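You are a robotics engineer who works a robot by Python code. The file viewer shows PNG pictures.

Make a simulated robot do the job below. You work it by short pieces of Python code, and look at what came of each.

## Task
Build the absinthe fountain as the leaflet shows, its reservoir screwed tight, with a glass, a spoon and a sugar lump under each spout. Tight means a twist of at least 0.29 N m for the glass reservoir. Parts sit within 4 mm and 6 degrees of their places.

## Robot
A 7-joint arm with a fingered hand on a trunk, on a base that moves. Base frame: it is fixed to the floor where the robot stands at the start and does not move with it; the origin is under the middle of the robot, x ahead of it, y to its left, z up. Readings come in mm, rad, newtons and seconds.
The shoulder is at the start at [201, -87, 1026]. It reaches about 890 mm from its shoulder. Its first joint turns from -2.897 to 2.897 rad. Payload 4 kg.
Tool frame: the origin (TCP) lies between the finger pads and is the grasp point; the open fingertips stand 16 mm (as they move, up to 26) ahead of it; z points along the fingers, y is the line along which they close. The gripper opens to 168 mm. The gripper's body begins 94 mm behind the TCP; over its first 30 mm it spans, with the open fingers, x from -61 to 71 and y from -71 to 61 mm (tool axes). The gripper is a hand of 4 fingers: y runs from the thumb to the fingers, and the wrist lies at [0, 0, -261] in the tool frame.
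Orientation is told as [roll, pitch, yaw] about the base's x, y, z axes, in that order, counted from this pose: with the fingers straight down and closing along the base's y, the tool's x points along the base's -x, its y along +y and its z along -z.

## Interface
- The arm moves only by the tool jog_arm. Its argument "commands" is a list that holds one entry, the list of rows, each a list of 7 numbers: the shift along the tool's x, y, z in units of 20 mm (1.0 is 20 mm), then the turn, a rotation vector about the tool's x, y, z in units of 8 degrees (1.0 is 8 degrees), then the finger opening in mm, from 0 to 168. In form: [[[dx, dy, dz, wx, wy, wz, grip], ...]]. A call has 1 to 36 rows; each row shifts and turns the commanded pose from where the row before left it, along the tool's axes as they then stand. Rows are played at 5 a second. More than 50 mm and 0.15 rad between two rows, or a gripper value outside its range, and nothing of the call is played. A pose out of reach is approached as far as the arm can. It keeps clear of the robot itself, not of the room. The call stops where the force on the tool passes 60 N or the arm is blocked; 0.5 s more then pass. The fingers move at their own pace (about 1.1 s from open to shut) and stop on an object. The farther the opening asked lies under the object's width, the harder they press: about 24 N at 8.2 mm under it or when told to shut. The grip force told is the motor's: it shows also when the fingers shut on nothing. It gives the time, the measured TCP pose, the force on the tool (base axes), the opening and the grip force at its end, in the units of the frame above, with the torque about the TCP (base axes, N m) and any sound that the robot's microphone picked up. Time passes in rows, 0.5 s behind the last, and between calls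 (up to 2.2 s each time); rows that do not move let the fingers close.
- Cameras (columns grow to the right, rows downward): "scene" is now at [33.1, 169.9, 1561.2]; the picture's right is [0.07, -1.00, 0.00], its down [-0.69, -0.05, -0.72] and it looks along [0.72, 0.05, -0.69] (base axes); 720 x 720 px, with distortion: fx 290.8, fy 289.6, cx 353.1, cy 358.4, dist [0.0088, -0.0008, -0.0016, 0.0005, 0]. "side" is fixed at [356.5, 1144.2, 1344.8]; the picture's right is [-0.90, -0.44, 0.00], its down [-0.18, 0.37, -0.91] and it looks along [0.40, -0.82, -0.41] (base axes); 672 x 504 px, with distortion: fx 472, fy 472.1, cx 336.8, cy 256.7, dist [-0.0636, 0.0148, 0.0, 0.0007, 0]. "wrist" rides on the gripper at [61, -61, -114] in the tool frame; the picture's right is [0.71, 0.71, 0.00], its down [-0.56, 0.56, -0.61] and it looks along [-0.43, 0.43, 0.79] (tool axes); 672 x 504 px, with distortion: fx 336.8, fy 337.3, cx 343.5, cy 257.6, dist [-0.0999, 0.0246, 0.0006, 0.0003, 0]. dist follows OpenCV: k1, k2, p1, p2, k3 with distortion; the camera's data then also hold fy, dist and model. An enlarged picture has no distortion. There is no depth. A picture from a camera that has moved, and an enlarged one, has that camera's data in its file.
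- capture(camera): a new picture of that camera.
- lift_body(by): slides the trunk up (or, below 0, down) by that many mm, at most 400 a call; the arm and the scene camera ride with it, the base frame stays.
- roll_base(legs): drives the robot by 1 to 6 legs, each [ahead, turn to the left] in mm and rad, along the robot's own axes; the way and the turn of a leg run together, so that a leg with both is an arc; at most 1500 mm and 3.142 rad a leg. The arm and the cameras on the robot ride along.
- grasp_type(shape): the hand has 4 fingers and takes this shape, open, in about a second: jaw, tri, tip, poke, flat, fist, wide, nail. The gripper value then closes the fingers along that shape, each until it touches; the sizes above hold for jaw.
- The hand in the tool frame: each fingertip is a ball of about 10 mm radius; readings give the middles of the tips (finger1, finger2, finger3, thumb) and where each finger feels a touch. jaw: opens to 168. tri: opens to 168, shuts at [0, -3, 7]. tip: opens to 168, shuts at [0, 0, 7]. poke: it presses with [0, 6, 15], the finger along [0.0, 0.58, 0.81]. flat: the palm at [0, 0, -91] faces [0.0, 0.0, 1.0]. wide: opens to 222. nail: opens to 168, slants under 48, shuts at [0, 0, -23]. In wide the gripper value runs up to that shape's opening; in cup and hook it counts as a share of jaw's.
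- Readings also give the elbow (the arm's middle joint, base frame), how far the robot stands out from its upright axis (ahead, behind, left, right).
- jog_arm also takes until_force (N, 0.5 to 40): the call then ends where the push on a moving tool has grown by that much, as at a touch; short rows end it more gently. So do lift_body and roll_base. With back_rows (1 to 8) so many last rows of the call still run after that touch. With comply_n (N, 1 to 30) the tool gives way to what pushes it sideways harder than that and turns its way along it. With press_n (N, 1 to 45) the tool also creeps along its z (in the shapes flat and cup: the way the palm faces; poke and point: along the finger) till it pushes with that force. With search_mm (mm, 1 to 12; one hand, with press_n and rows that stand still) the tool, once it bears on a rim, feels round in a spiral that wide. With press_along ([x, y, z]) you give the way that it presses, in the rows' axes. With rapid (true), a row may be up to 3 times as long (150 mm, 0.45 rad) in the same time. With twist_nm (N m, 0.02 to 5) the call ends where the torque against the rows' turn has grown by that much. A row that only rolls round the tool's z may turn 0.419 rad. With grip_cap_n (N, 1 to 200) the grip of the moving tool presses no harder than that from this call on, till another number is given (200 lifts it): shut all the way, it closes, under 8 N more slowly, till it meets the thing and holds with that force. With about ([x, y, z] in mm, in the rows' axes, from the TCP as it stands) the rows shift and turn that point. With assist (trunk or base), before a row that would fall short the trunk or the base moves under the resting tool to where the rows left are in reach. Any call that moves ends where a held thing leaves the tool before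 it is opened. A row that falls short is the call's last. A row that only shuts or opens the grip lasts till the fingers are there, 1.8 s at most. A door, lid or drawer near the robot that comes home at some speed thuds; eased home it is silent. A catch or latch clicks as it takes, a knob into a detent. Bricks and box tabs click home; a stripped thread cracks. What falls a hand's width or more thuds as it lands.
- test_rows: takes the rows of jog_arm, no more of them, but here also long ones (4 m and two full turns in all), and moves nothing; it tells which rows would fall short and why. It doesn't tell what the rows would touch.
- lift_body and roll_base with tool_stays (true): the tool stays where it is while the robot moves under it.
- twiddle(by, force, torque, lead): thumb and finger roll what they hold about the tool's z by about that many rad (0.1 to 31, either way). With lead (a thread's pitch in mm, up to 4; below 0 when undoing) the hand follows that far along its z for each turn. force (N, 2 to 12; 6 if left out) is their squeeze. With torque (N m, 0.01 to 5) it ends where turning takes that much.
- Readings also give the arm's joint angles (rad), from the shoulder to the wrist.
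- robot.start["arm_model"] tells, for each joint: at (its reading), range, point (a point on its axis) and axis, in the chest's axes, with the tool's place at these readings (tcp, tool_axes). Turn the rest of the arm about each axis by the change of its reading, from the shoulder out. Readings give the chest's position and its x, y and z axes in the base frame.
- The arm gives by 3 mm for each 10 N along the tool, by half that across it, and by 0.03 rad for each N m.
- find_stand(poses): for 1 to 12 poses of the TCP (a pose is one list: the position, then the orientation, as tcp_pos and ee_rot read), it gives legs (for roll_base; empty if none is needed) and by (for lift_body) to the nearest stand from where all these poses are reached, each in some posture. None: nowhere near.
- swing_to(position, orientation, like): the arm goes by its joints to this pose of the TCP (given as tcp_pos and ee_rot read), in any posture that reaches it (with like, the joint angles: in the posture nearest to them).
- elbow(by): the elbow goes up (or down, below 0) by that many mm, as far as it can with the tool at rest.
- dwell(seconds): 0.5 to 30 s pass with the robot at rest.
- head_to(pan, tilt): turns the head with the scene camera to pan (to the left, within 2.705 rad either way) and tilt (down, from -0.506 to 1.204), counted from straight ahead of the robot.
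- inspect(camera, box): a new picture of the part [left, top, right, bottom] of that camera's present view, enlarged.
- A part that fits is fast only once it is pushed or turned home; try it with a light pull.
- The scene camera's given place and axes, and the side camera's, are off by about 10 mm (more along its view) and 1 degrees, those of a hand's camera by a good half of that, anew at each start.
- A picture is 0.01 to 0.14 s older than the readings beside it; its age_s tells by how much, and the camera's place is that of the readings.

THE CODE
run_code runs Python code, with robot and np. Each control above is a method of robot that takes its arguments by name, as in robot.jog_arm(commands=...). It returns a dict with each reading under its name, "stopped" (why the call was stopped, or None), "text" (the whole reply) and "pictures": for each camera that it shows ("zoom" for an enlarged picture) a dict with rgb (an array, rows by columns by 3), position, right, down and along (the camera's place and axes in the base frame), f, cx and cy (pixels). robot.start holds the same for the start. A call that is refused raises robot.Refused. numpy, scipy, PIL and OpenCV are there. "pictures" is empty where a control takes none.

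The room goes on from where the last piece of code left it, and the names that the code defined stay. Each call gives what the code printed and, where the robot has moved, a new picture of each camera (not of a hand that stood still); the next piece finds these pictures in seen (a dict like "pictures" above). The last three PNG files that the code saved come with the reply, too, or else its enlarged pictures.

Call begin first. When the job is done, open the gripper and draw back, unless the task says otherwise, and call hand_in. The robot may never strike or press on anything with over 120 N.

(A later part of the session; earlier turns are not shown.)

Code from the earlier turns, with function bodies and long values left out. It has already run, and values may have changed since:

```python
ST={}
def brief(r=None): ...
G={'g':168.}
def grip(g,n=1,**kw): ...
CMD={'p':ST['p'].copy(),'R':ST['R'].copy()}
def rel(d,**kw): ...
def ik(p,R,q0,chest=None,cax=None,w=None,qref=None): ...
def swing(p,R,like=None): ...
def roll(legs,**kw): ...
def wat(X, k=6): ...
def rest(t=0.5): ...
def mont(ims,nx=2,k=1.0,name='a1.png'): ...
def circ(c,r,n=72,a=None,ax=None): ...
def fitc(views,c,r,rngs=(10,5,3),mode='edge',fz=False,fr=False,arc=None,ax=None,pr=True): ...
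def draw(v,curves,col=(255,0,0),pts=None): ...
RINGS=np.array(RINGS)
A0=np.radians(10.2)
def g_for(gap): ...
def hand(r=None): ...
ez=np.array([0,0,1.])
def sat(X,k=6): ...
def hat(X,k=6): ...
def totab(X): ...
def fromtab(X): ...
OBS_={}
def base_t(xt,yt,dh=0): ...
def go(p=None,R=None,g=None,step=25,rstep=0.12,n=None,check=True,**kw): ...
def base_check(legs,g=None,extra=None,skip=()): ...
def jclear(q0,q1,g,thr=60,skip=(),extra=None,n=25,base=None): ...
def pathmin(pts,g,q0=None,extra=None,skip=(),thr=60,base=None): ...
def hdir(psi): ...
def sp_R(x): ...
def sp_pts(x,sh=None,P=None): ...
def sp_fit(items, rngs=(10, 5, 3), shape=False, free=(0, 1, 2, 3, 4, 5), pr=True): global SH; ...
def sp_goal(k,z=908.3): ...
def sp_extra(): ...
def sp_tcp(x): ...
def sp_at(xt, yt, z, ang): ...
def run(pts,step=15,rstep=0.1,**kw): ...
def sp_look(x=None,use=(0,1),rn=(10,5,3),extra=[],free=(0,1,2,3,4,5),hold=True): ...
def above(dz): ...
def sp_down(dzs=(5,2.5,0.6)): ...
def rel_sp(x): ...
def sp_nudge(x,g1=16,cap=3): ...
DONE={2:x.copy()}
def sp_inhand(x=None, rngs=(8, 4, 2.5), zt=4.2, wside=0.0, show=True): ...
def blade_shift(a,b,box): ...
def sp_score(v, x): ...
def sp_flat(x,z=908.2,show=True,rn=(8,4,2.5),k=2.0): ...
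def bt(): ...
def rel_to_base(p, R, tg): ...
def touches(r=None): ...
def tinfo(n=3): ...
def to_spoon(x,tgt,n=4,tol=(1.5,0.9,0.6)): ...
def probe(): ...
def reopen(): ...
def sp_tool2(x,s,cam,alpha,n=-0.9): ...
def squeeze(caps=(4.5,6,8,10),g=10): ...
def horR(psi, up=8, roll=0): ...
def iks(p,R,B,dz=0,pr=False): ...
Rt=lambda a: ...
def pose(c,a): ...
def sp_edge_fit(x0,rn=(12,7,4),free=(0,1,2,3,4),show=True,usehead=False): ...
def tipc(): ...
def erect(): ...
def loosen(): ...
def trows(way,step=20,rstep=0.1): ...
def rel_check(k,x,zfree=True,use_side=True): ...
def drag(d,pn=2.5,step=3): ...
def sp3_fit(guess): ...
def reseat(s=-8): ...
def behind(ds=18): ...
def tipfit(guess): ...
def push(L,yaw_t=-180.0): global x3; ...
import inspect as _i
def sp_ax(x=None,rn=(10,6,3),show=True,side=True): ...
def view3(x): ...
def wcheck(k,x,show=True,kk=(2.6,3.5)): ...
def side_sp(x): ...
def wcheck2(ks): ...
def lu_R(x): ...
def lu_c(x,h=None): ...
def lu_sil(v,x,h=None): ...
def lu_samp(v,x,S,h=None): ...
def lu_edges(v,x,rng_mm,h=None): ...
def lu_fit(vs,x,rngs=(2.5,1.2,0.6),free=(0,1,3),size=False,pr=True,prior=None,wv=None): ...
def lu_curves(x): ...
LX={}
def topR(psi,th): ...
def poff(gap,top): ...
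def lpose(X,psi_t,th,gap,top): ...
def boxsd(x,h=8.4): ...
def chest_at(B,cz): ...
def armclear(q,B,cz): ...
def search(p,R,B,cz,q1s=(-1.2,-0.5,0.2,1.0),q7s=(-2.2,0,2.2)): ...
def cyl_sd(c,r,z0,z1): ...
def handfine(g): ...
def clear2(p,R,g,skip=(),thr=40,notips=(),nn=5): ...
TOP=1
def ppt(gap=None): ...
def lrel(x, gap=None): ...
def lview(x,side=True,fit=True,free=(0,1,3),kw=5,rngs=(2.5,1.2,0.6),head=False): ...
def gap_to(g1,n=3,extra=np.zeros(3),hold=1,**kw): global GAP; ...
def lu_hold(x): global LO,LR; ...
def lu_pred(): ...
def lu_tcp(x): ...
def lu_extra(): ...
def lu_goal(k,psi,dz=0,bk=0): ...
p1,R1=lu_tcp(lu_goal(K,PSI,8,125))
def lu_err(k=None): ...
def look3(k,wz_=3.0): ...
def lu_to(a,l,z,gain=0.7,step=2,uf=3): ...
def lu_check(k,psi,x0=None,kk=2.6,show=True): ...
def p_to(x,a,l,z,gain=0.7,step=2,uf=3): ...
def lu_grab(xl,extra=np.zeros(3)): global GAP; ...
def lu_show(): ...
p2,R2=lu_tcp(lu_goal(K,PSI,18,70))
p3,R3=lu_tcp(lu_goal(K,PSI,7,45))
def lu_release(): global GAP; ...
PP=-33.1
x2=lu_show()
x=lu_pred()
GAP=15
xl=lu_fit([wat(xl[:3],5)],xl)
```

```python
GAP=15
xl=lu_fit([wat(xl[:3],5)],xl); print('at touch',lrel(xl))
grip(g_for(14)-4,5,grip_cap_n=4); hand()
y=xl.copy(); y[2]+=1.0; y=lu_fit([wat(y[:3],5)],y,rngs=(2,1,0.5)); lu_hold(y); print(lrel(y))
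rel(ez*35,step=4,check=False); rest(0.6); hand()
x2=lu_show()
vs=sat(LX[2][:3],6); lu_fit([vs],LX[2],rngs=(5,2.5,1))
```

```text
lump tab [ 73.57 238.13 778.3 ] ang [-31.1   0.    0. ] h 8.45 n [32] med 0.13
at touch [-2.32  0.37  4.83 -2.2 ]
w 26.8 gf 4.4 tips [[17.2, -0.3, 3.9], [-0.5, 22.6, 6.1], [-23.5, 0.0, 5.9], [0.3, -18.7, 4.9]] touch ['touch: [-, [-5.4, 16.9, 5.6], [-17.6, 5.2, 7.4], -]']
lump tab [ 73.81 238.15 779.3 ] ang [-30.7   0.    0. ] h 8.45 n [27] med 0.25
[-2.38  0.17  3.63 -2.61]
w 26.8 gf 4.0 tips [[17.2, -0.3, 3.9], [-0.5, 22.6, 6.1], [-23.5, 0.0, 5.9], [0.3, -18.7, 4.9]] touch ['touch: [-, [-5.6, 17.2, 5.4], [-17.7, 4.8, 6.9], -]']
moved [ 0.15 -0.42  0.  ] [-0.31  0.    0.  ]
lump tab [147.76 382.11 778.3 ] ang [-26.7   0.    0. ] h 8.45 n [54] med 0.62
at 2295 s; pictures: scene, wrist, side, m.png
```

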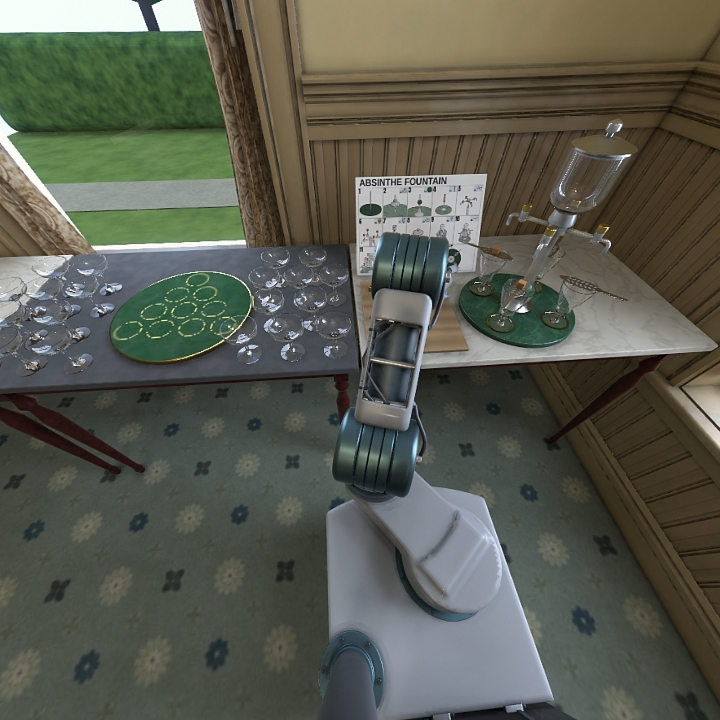

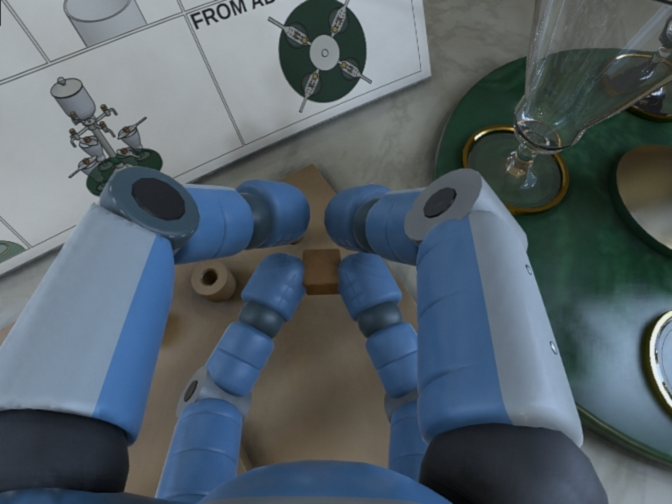

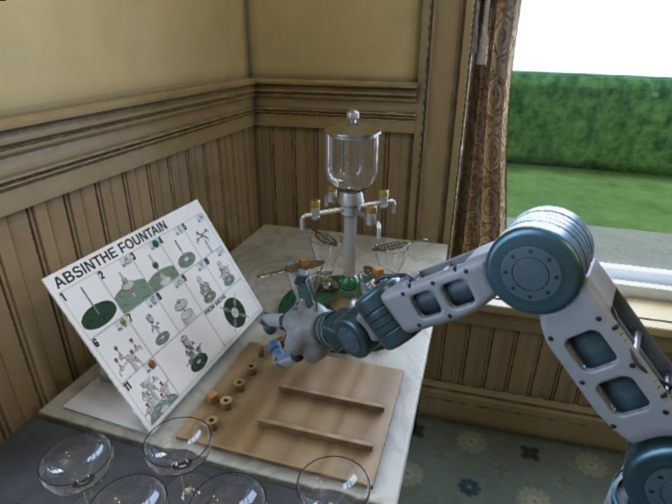

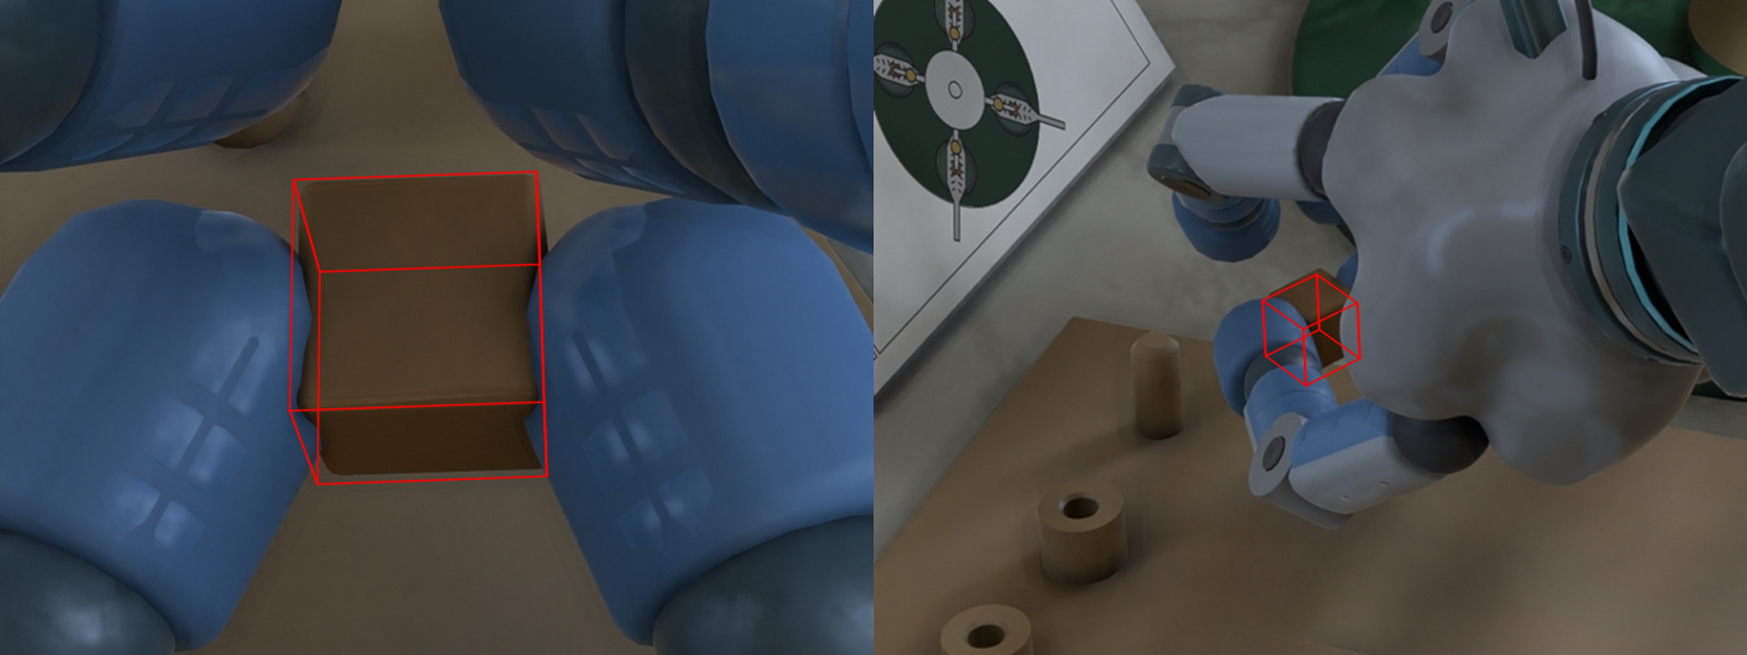

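```python
x2[2]+=0.4; lu_hold(x2); OBS_.pop('lump0')
K=1; PSI=45
w=[(ST['p'],ST['R']),(ST['p']+ez*110-hdir(PP)*50,ST['R']),(fromtab([-110,300,985]),ST['R'])]
print(pathmin(w,28,extra=lu_extra(),thr=60)); run(w[1:],step=16)
lg=[[-300,0]]
if base_check(lg,extra=lu_extra()): roll(lg)
BT=base_t(-650,-40)
gp=lu_goal(K,PSI,45,0); gp[:3]=fromtab([-110,-235,gp[2]]); pp_,Rp_=lu_tcp(gp)
cz=ST['chest position'][2]; print(cz)
print(search(pp_,Rp_,BT,cz,q1s=(0,0.5,1.0),q7s=(2.2,)))
for bk,dz in ((120,10),(0,3)):
    p_,R_=lu_tcp(lu_goal(K,PSI,dz,bk))
    for q1 in (0.4,0.7,1.0): print(bk,search(p_,R_,BT,cz,q1s=(q1,),q7s=(2.2,)))
```

```text
([(28.6, 'railR', 'k2'), (32.8, 'peg', 'held'), (34.7, 'tray', 'held'), (35.1, 'hold0', 't2'), (44.4, 'table', 'held'), (56.0, 'hold1', 'k2')], np.float64(0.0), array([-0.92,  1.34, -0.18,  2.25,  0.16,  0.01,  2.44]))
base ymin 124 xmin -1256 leg 242 [] end [-991.62  395.32] 0.018
base [-283.0, 460.9, 0.193]
953.5
(47, 0.06, (41, 'wallR:j5'), [1.01, -0.01, 0.21, 1.94, -1.41, 0.51, 1.69])
120 (77, 0.17, (109, 'wallR:j5'), [0.41, 0.48, 0.37, 1.85, -1.29, 0.44, 1.63])
120 (88, 0.28, (105, 'wallR:j5'), [0.71, 0.03, 0.33, 1.88, -1.19, 0.35, 1.67])
120 (98, 0.38, (102, 'wallR:j5'), [1.01, -0.42, 0.37, 1.8, -1.09, 0.29, 1.74])
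0 (102, 0.42, (153, 'taps:j5'), [0.41, 0.12, 0.43, 1.73, -1.05, 0.27, 1.77])
0 (110, 0.52, (155, 'taps:j5'), [0.71, -0.32, 0.45, 1.68, -0.94, 0.22, 1.84])
0 (110, 0.6, (155, 'taps:j5'), [1.0, -0.73, 0.55, 1.51, -0.86, 0.22, 1.94])
at 2301 s; pictures: scene, wrist, side
```

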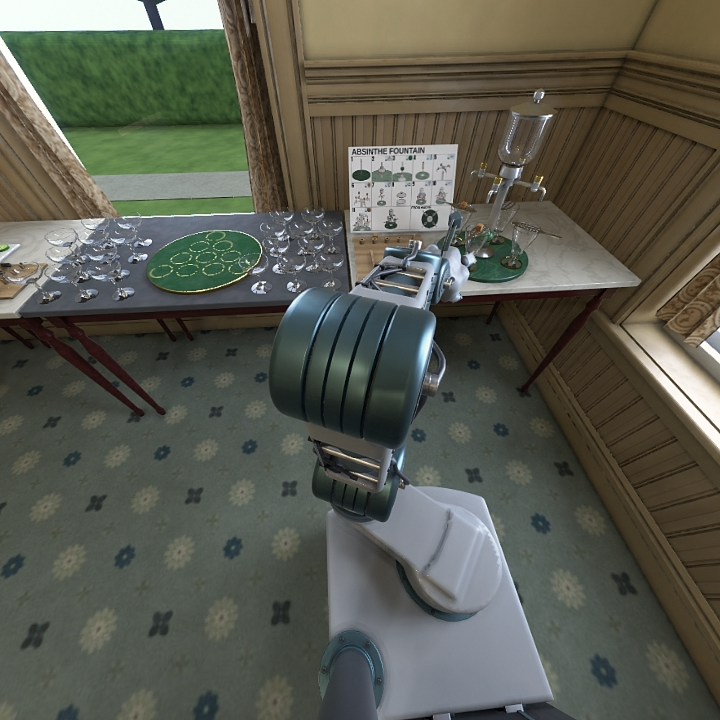

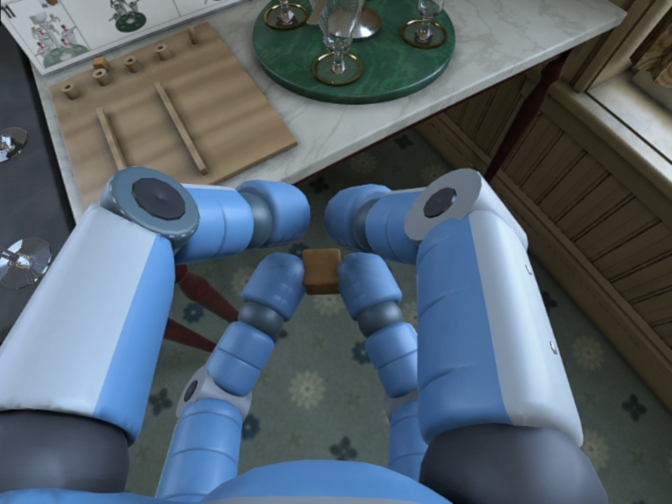

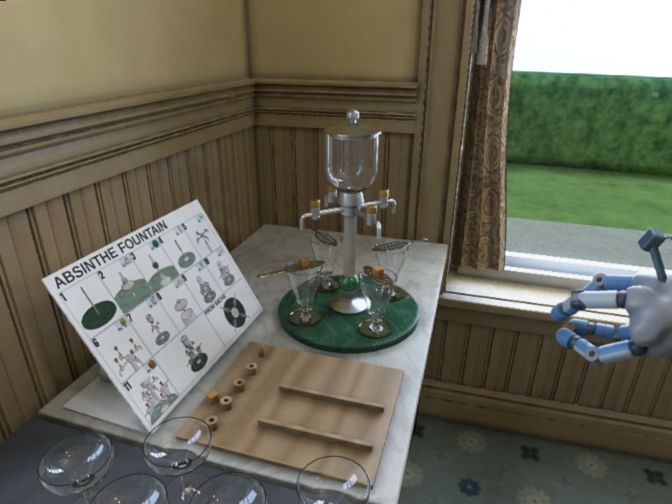

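```python
BT=base_t(-670,-85)
gp=lu_goal(K,30,0,0); gp[:3]=fromtab([-110,-215,985]); pp_,Rp_=lu_tcp(gp)
s_=search(pp_,Rp_,BT,cz,q1s=(0.8,),q7s=(2.2,)); print(s_)
pn,Rn=rel_to_base(pp_,Rp_,BT); print(totab(pn))
qn,e=ik(pn,Rn,s_[3],w=[10,1,0,0,1,0,0]); print(qn,e,ST['joint angles'])
jclear(ST['joint angles'],qn,28,thr=200,extra=lu_extra())
w=[(ST['p'],ST['R']),(pn,Rn)]; trows(w)
```

```text
(87, 0.27, (119, 'wallR:j5'), [0.81, 0.07, -0.23, 2.3, -1.14, 0.35, 1.84])
[-428.94  273.53 1006.4 ]
[ 0.81  0.07 -0.23  2.3  -1.14  0.35  1.84] 5.178622927045728e-07 [-0.885, 1.304, -0.197, 2.267, 0.155, 0.016, 2.44]
jclear [(198.0, 'S3', 't0', np.float64(0.5))]
11
every row is in reach
fingertips at the last pose, as now bent (base frame): [[304.0, 435.0, 1014.0], [298.0, 425.0, 989.0], [277.0, 449.0, 988.0], [290.0, 456.0, 1015.0]]
at 2301 s; pictures: scene, wrist, side
```

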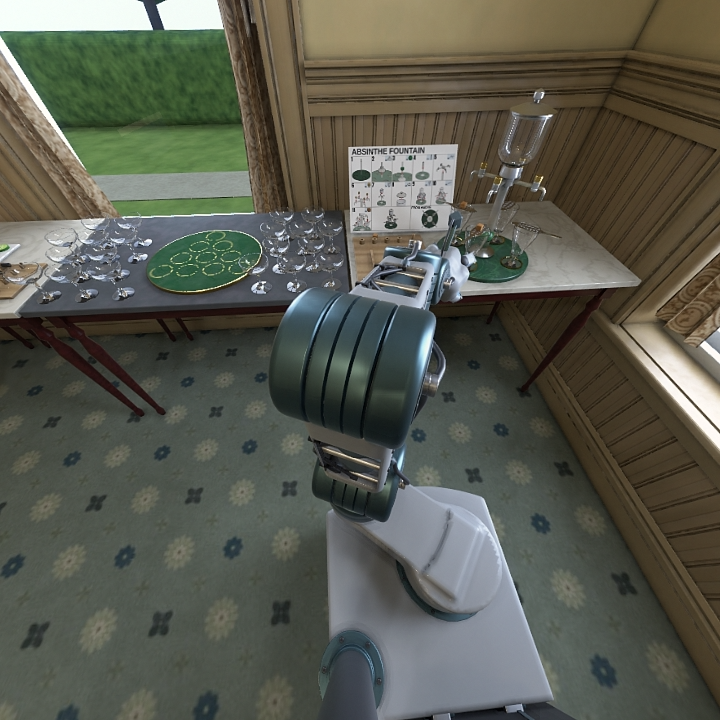

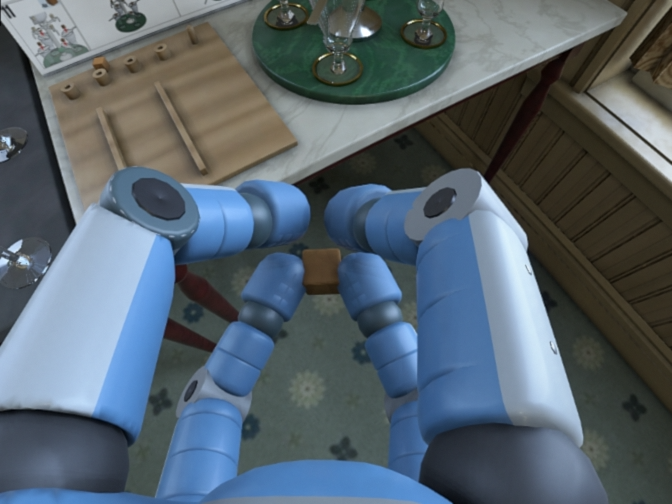

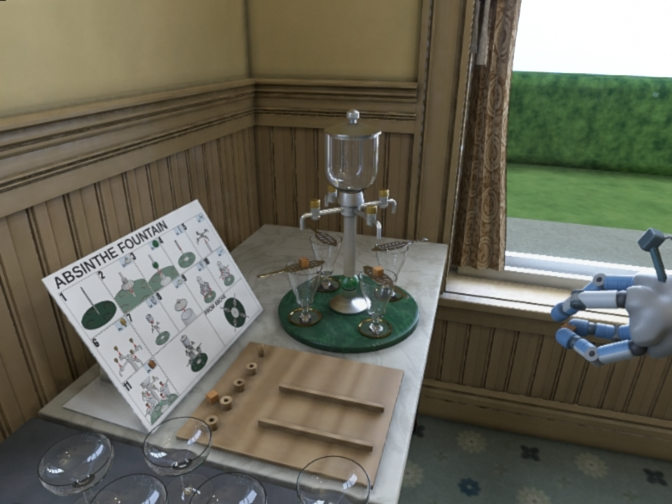

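```python
go(pn,Rn,step=10,rstep=0.06); rest(0.5); brief()
if abs(ST['joint angles'][4])>1.25 or ST['joint angles'][0]<0.3:
    swing(pn,Rn,like=qn); brief()
hand()
b=bt(); h=ST['robot x, y, heading'][2]-A0; an=np.radians(80)
lg=[[0,an-h],[-(b[1]+85)/np.sin(an),0],[0,-an]]
ok=base_check(lg,extra=lu_extra()); print(ok)
if ok: roll(lg); print(bt(),ST['robot x, y, heading'][2]-A0); hand()
```

```text
t 2306.4 tcp [ 290.   439.9 1005.2] rot [-0.903, 0.661, 2.699] F [1.  0.5 0. ] M [0.0, 0.01, 0.01] w 26.7 gf 4.3 q [0.2, 1.09, -0.04, 2.16, -1.45, 0.53, 1.72] 
t 2308.6 tcp [ 290.9  441.2 1004.8] rot [-0.904, 0.668, 2.698] F [ 0.4 -0.3 -0.2] M [0.01, -0.02, -0.04] w 26.7 gf 4.2 q [0.8, 0.1, -0.23, 2.3, -1.15, 0.35, 1.83] 
w 26.7 gf 4.2 tips [[17.2, -0.3, 3.9], [-0.5, 22.6, 6.1], [-23.5, 0.0, 5.9], [0.3, -18.7, 4.9]] touch ['touch: [-, [-4.5, 16.5, 6.1], [-17.8, 4.1, 6.7], -]']
base ymin -458 xmin -1447 leg 431 [] end [-1074.43   -85.  ] 0.0
True
base [-284.7, -17.7, 0.175]
[-1076.53   -75.76     0.  ] -0.003023583703421623
w 26.7 gf 3.4 tips [[17.2, -0.3, 3.9], [-0.1, 20.7, 6.2], [-23.5, 0.0, 5.9], [0.3, -18.7, 4.9]] touch ['touch: [-, [-4.8, 16.6, 5.7], [-17.1, 5.4, 6.2], -]']
at 2331 s; pictures: scene, wrist, side
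```

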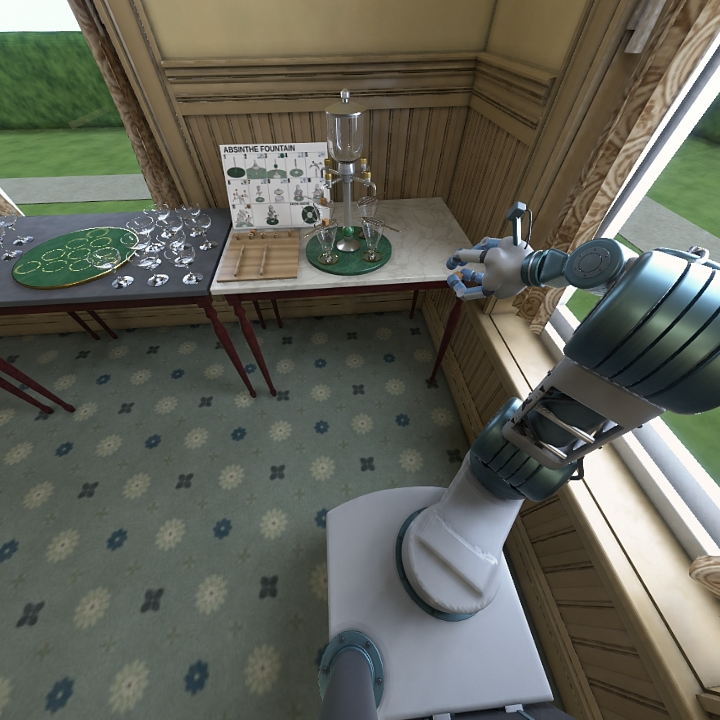

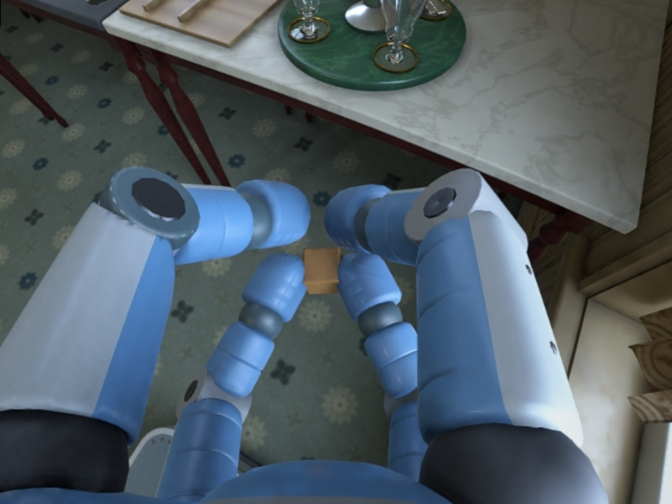

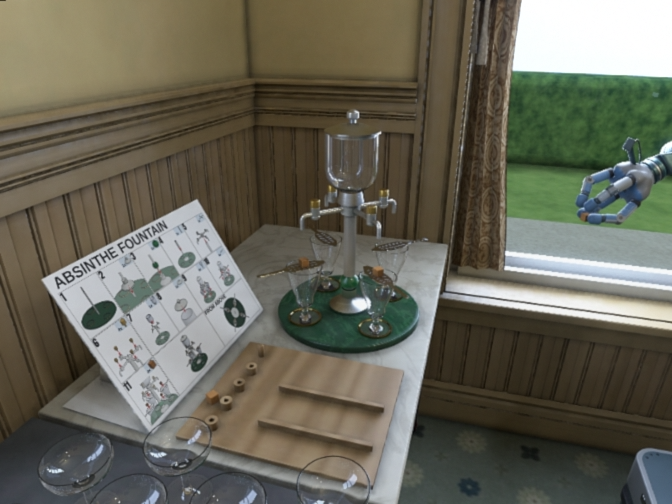

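```python
lg=[[405,0]]
if base_check(lg,extra=lu_extra()): roll(lg)
print(bt(),totab(ST['p'])); hand()
x2=lu_show(); x=lu_pred(); x2[:3]=0.5*(x[:3]+x2[:3]); lu_hold(x2)
p1,R1=lu_tcp(lu_goal(K,PSI,25,130)); p2,R2=lu_tcp(lu_goal(K,PSI,7,70)); p3,R3=lu_tcp(lu_goal(K,PSI,3,0))
w=[(ST['p'],ST['R']),(p1,R1),(p2,R2)]
print(pathmin(w,28,extra=lu_extra(),thr=100)); print(clear2(p3,R3,27,thr=20)); trows(w+[(p3,R3)])
```

```text
base ymin -345 xmin -1337 leg 235 [(78.9, 'S0', 'held')] end [-671.53  -76.98] -0.003
base [118.2, 53.7, 0.173]
[-667.35  -76.84    0.  ] [-109.   -210.52 1005.6 ]
w 26.7 gf 3.9 tips [[17.2, -0.3, 3.9], [-0.1, 20.7, 6.2], [-23.5, 0.0, 5.9], [0.3, -18.7, 4.9]] touch ['touch: [-, [-5.3, 17.0, 5.9], [-16.5, 5.5, 6.2], -]']
Traceback (most recent call last):
  File "code343", line 4, in <module>
    x2=lu_show(); x=lu_pred(); x2[:3]=0.5*(x[:3]+x2[:3]); lu_hold(x2)
  File "code330", line 9, in lu_show
    x2=lu_fit([v],x,free=(0,1,3),rngs=(1.5,0.8,0.5),pr=False); print('moved',x2[:3]-x[:3],np.degrees(x2[3:]-x[3:]))
  File "code312", line 39, in lu_fit
    s=least_squares(f,y0,x_scale=np.r_[np.array([1,1,1,.1,.1,.1])[free],[1] if size else []]); x[free]=s.x[:len(free)]
  File "code312", line 37, in f
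    return np.concatenate(out)
           ~~~~~~~~~~~~~~^^^^^
ValueError: need at least one array to concatenate
at 2346 s; pictures: scene, wrist, side, 3110_zoom.png, 3111_zoom.png
```

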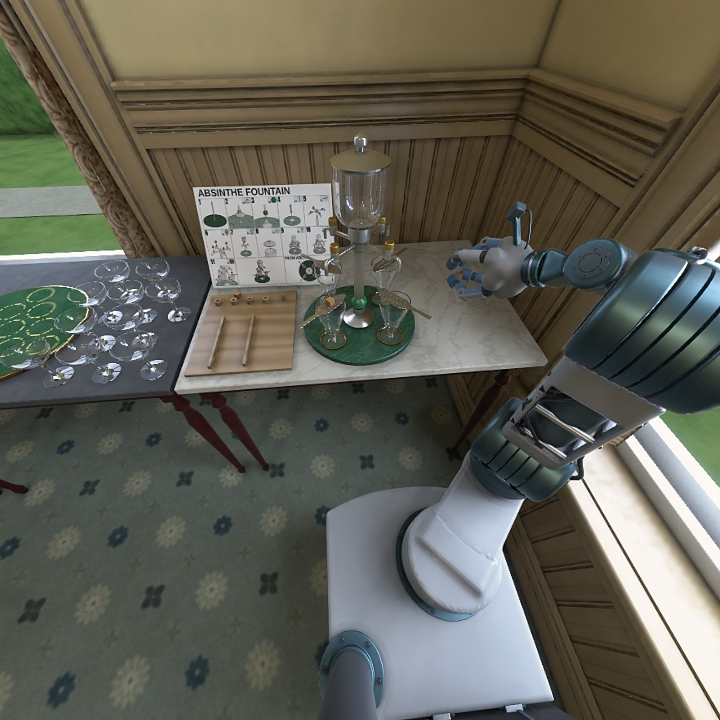

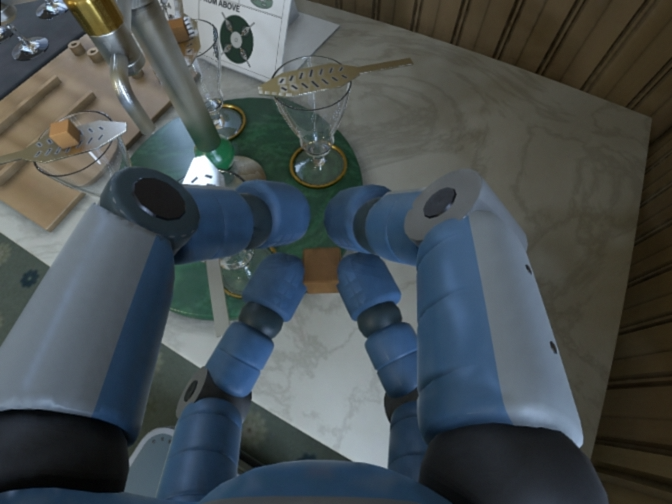

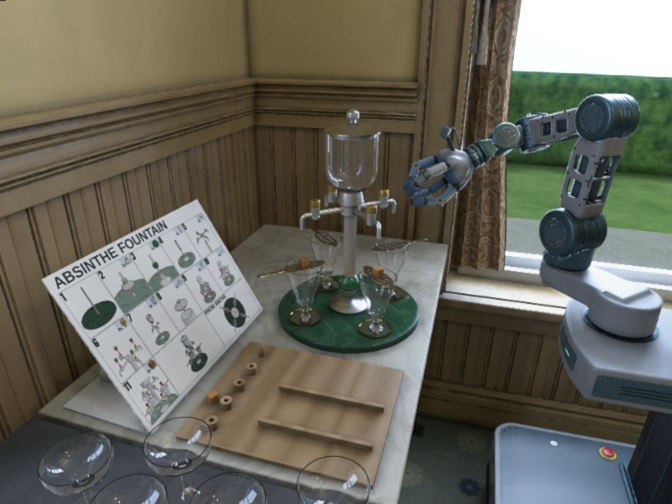

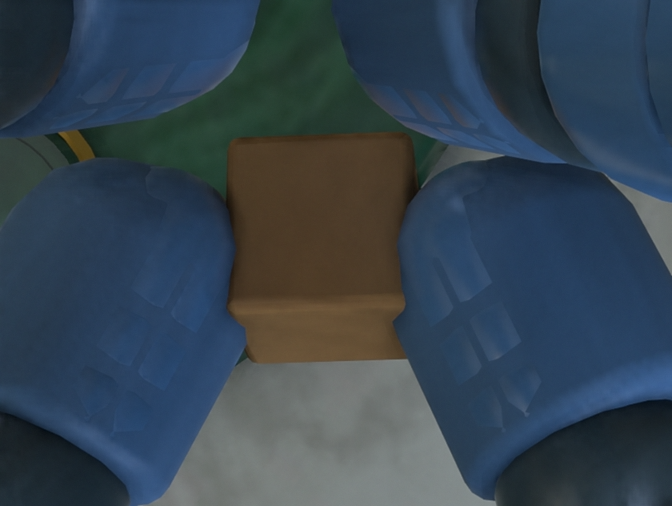

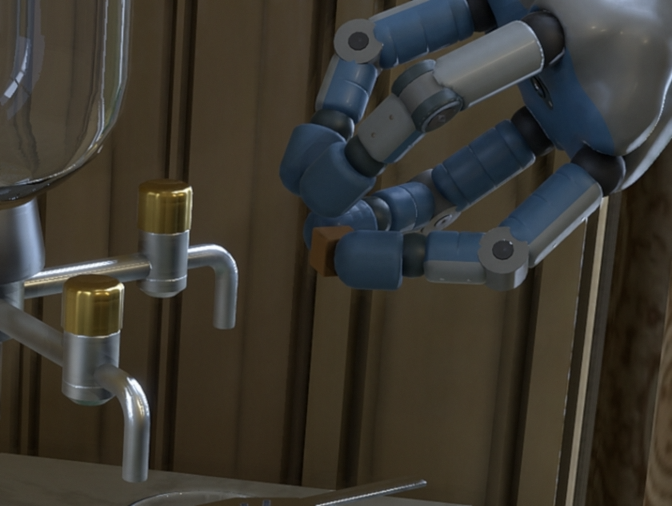

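```python
src=_i.getsource(lu_edges).replace("blue=(im[...,2]>im[...,0]*1.25+4)","blue=(im[...,2]>im[...,0]*1.25+4)&(im[...,2]>im[...,1]*1.1)")
exec(src)
x2=lu_show(); x=lu_pred(); x2[:3]=0.5*(x[:3]+x2[:3]); lu_hold(x2)
p1,R1=lu_tcp(lu_goal(K,PSI,25,130)); p2,R2=lu_tcp(lu_goal(K,PSI,7,70)); p3,R3=lu_tcp(lu_goal(K,PSI,3,0))
w=[(ST['p'],ST['R']),(p1,R1),(p2,R2)]
print(pathmin(w,28,extra=lu_extra(),thr=100)); print(clear2(p3,R3,27,thr=20)); trows(w+[(p3,R3)])
```

```text
moved [-0.32  0.84  0.  ] [-0.09  0.    0.  ]
([(23.6, 'G1', 'held'), (29.4, 'G0', 'k2'), (43.8, 'S1', 'held'), (46.8, 'S0', 'k2'), (53.4, 'taps', 't3'), (55.1, 'spider', 't3'), (64.0, 'kk3', 'k3'), (68.2, 'kk0', 'k3'), (79.8, 'res', 'k3'), (85.0, 'rod', 'k3'), (95.6, 'wallR', 'j5')], np.float64(0.0), array([ 0.54, -0.01,  0.35,  1.84, -1.05,  0.26,  1.74]))
[(4.2, 'S1', 't1'), (6.1, 'G1', 't1'), (7.0, 'taps', 'k3'), (7.9, 'spider', 'k3')]
14
every row is in reach
fingertips at the last pose, as now bent (base frame): [[871.0, 182.0, 950.0], [867.0, 171.0, 925.0], [841.0, 189.0, 924.0], [852.0, 198.0, 950.0]]
at 2346 s; pictures: scene, wrist, side, m.png
```

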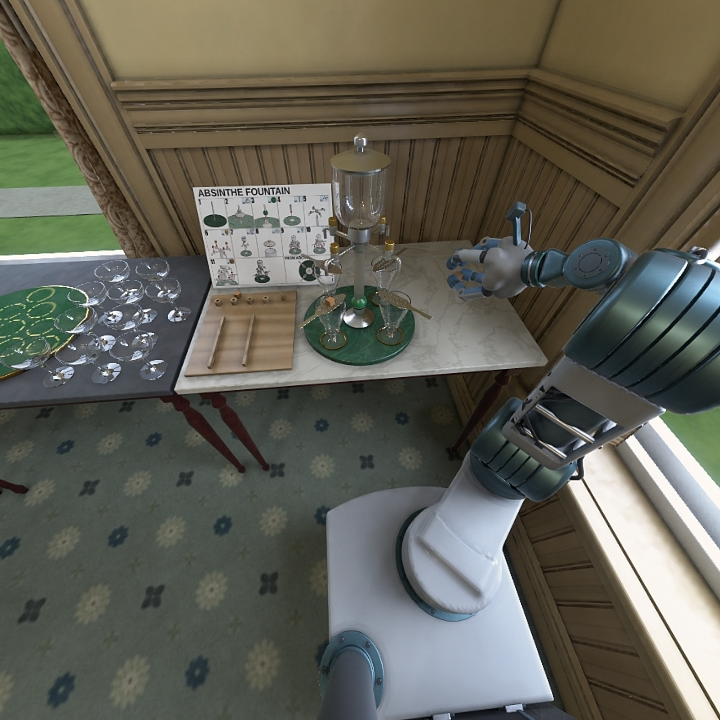

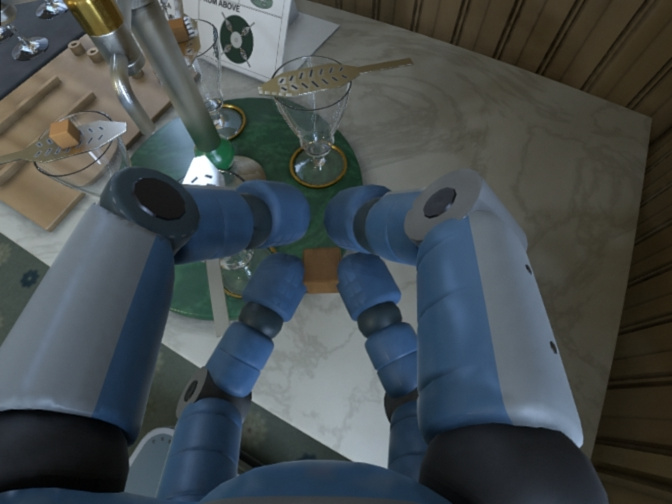

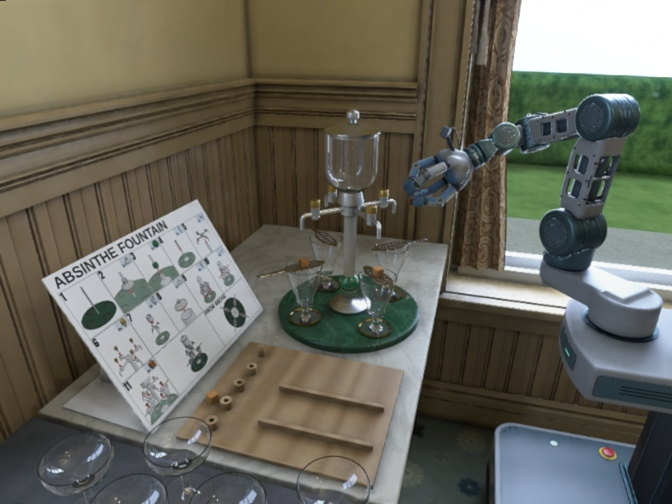

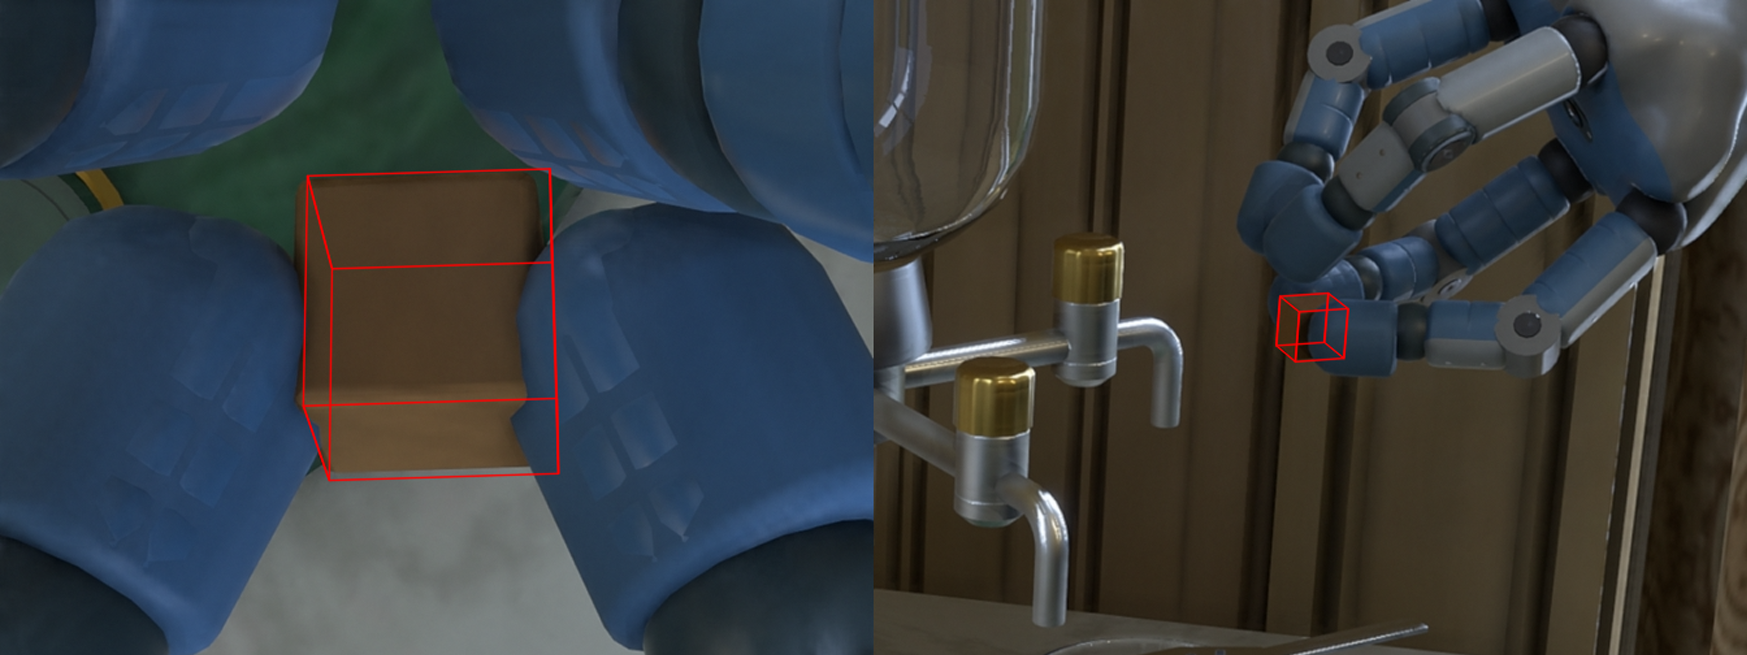

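```python
run(w[1:],step=12,rstep=0.05); rest(0.6); brief(); hand(); print(lu_err())
x=lu_pred(); Gk=sp_goal(K)
v=wat(Gk[:3]-hdir(PSI)*25,2.3); vh=hat(Gk[:3]+ez*30,6)
xs=sp_fit([([v],np.r_[Gk[:2],908.2,Gk[3:]])],(14,7,3),free=(0,1,3),pr=False)[0]; print('spoon',(sp_R(Gk).T@(xs[:3]-Gk[:3])).round(1),np.degrees(xs[3]-Gk[3]))
rm=fitc([v],np.r_[Gk[:2],906.3],38.8,rngs=(14,8,3),mode='dark',fz=True,fr=True,pr=False); print('rim',(sp_R(Gk).T@(rm[:3]-Gk[:3])).round(1))
mont([draw(v,lu_curves(x)+[sp_pts(Gk)]),draw(vh,lu_curves(x)+[sp_pts(Gk)])[100:604,24:]],2,1.4,'m.png')
```

```text
t 2351.4 tcp [816.2 124.1 945.6] rot [-0.902, 0.663, 2.952] F [-0.4 -0.4  0. ] M [0.02, -0.06, -0.02] w 26.7 gf 3.5 q [0.53, 0.0, 0.35, 1.83, -1.05, 0.26, 1.75] 
w 26.7 gf 3.5 tips [[17.2, -0.3, 3.9], [-0.1, 20.7, 6.2], [-23.5, 0.0, 5.9], [0.3, -18.7, 4.9]] touch ['touch: [-, [-5.1, 16.4, 6.3], [-16.9, 5.5, 6.5], -]']
[-69.4  -0.5   7.6   0.2  -0.1   0.1]
spoon [ 2.8 -2.2 -0.1] -1.2231130796784548
rim [ 2.1 -2.9 -2. ]
at 2351 s; pictures: scene, wrist, side, m.png
```

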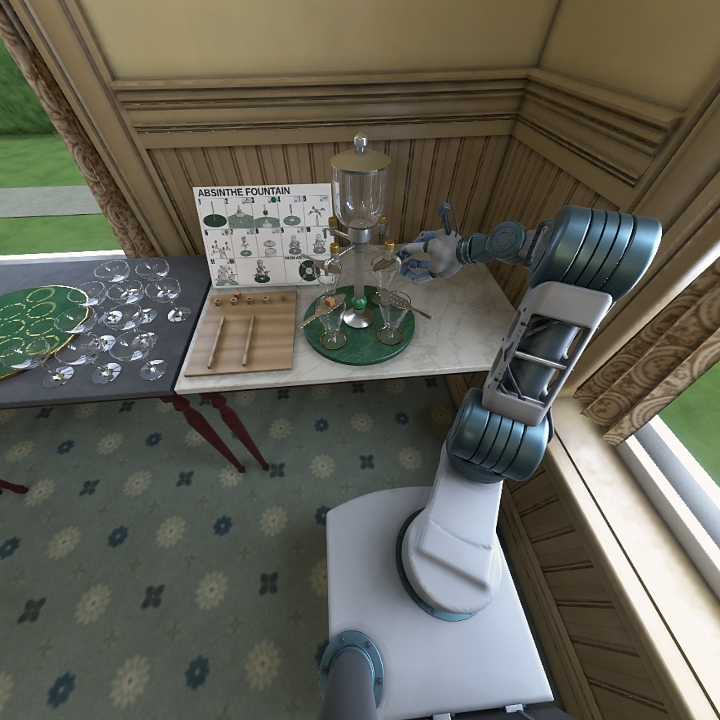

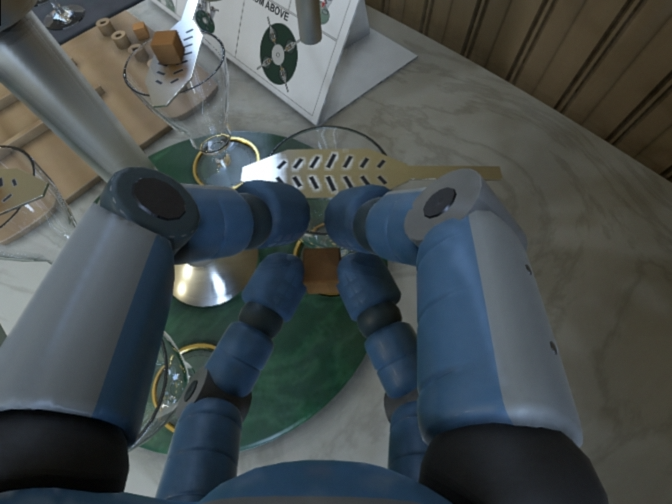

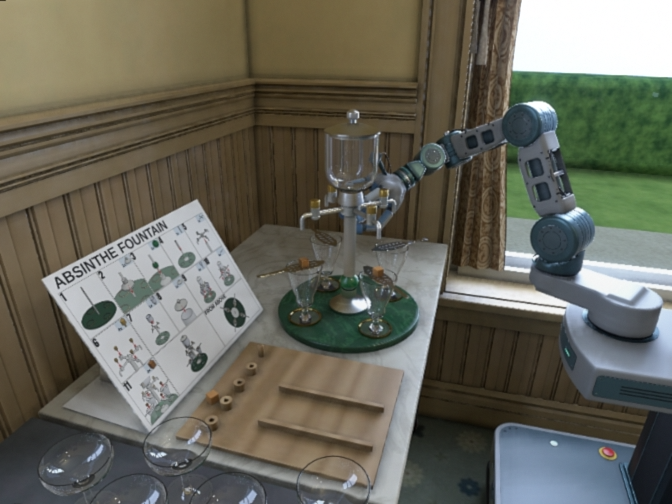

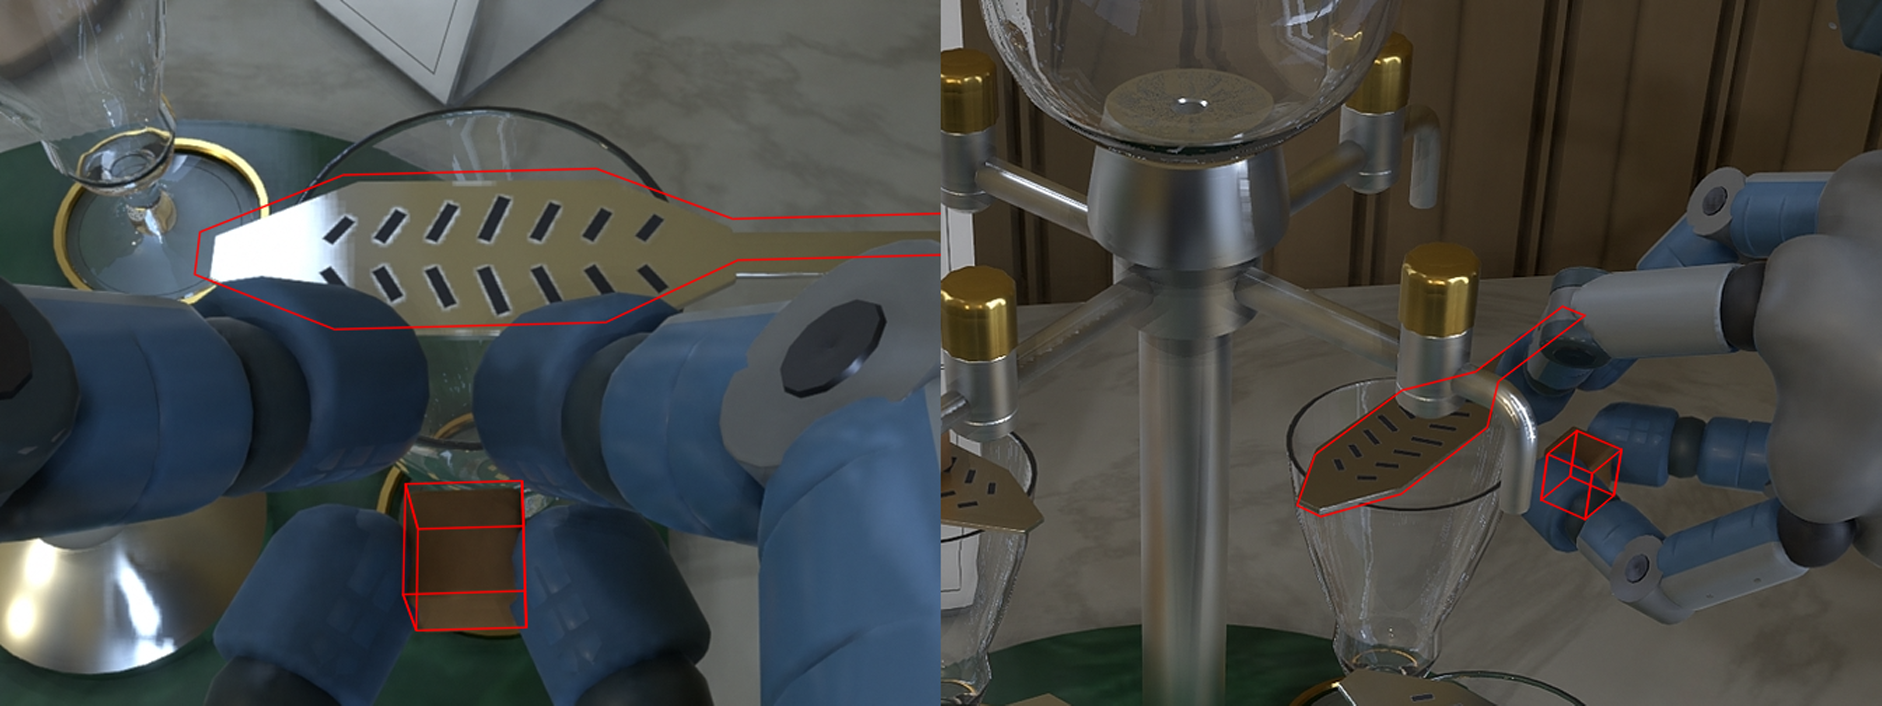

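```python
def hs_check(k,show=True,x0=None):
    Gk=sp_goal(k); Rk=sp_R(Gk).T; c_=Gk[:3]
    V=[hat(c_+sp_R(Gk)@[15,0,-20],6),sat(c_+sp_R(Gk)@[15,0,-20],6)]; Vr=[hat(RINGS[k][:3],6),sat(RINGS[k][:3],6)]
    x0=np.r_[DONE[k][:2],908.2,DONE[k][3],0,0] if x0 is None else x0
    for nm,ii in (('head',[0]),('side',[1]),('both',[0,1])):
        fz=len(ii)==1
        xf=sp_fit([([V[i] for i in ii],x0)],(8,4,2.5),free=(0,1,3) if fz else (0,1,2,3),pr=False)[0]
        rm=fitc([V[i] for i in ii],np.r_[c_[:2],906.3],38.8,rngs=(10,5,3),mode='dark',fz=fz,fr=True,pr=False)
        rg=fitc([Vr[i] for i in ii],RINGS[k][:3],35.2,rngs=(10,5,3),mode='gold',fz=fz,fr=True,pr=False)
        print(k,nm,'spoon',(Rk@(xf[:3]-c_)).round(1),'yaw %.1f'%np.degrees(xf[3]-Gk[3]),'| rim',(Rk@(rm[:3]-np.r_[c_[:2],906.3])).round(1),'| ring',(Rk@(rg[:3]-np.r_[c_[:2],RINGS[k][2]])).round(1))
    if show: mont([draw(V[0],[sp_pts(xf),circ(rm[:3],38.8)])[100:604,24:],draw(V[1],[sp_pts(xf),circ(rm[:3],38.8)]),draw(Vr[0],[circ(rg[:3],35.2)])[100:604,24:],draw(Vr[1],[circ(rg[:3],35.2)])],2,1.4,'m.png')
    return xf,rm,rg
_=hs_check(1)
for k in (2,0):
    vr=wat(RINGS[k][:3],5)
    try:
        rg=fitc([vr],RINGS[k][:3],35.2,rngs=(14,7,3),mode='gold',fz=True,fr=True,pr=False); print('wrist ring',k,(sp_R(Gk).T@(rg[:3]-RINGS[k][:3])).round(1))
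    except Exception as e: print(e)
```

```text
1 head spoon [ 3.5  1.2 -0.1] yaw -1.6 | rim [2.6 0.3 0. ] | ring [1.6 1.5 0. ]
1 side spoon [ 0.9  0.9 -0.1] yaw -1.0 | rim [0.5 0.  0. ] | ring [ 0.8 -0.1  0. ]
1 both spoon [ 0.9  1.  -0. ] yaw -1.1 | rim [1.7 0.1 0.2] | ring [0.  0.6 0.7]
wrist ring 2 [ 1.4 -2.4  0. ]
wrist ring 0 [-0.2 -1.3  0. ]
at 2351 s; pictures: m.png
```

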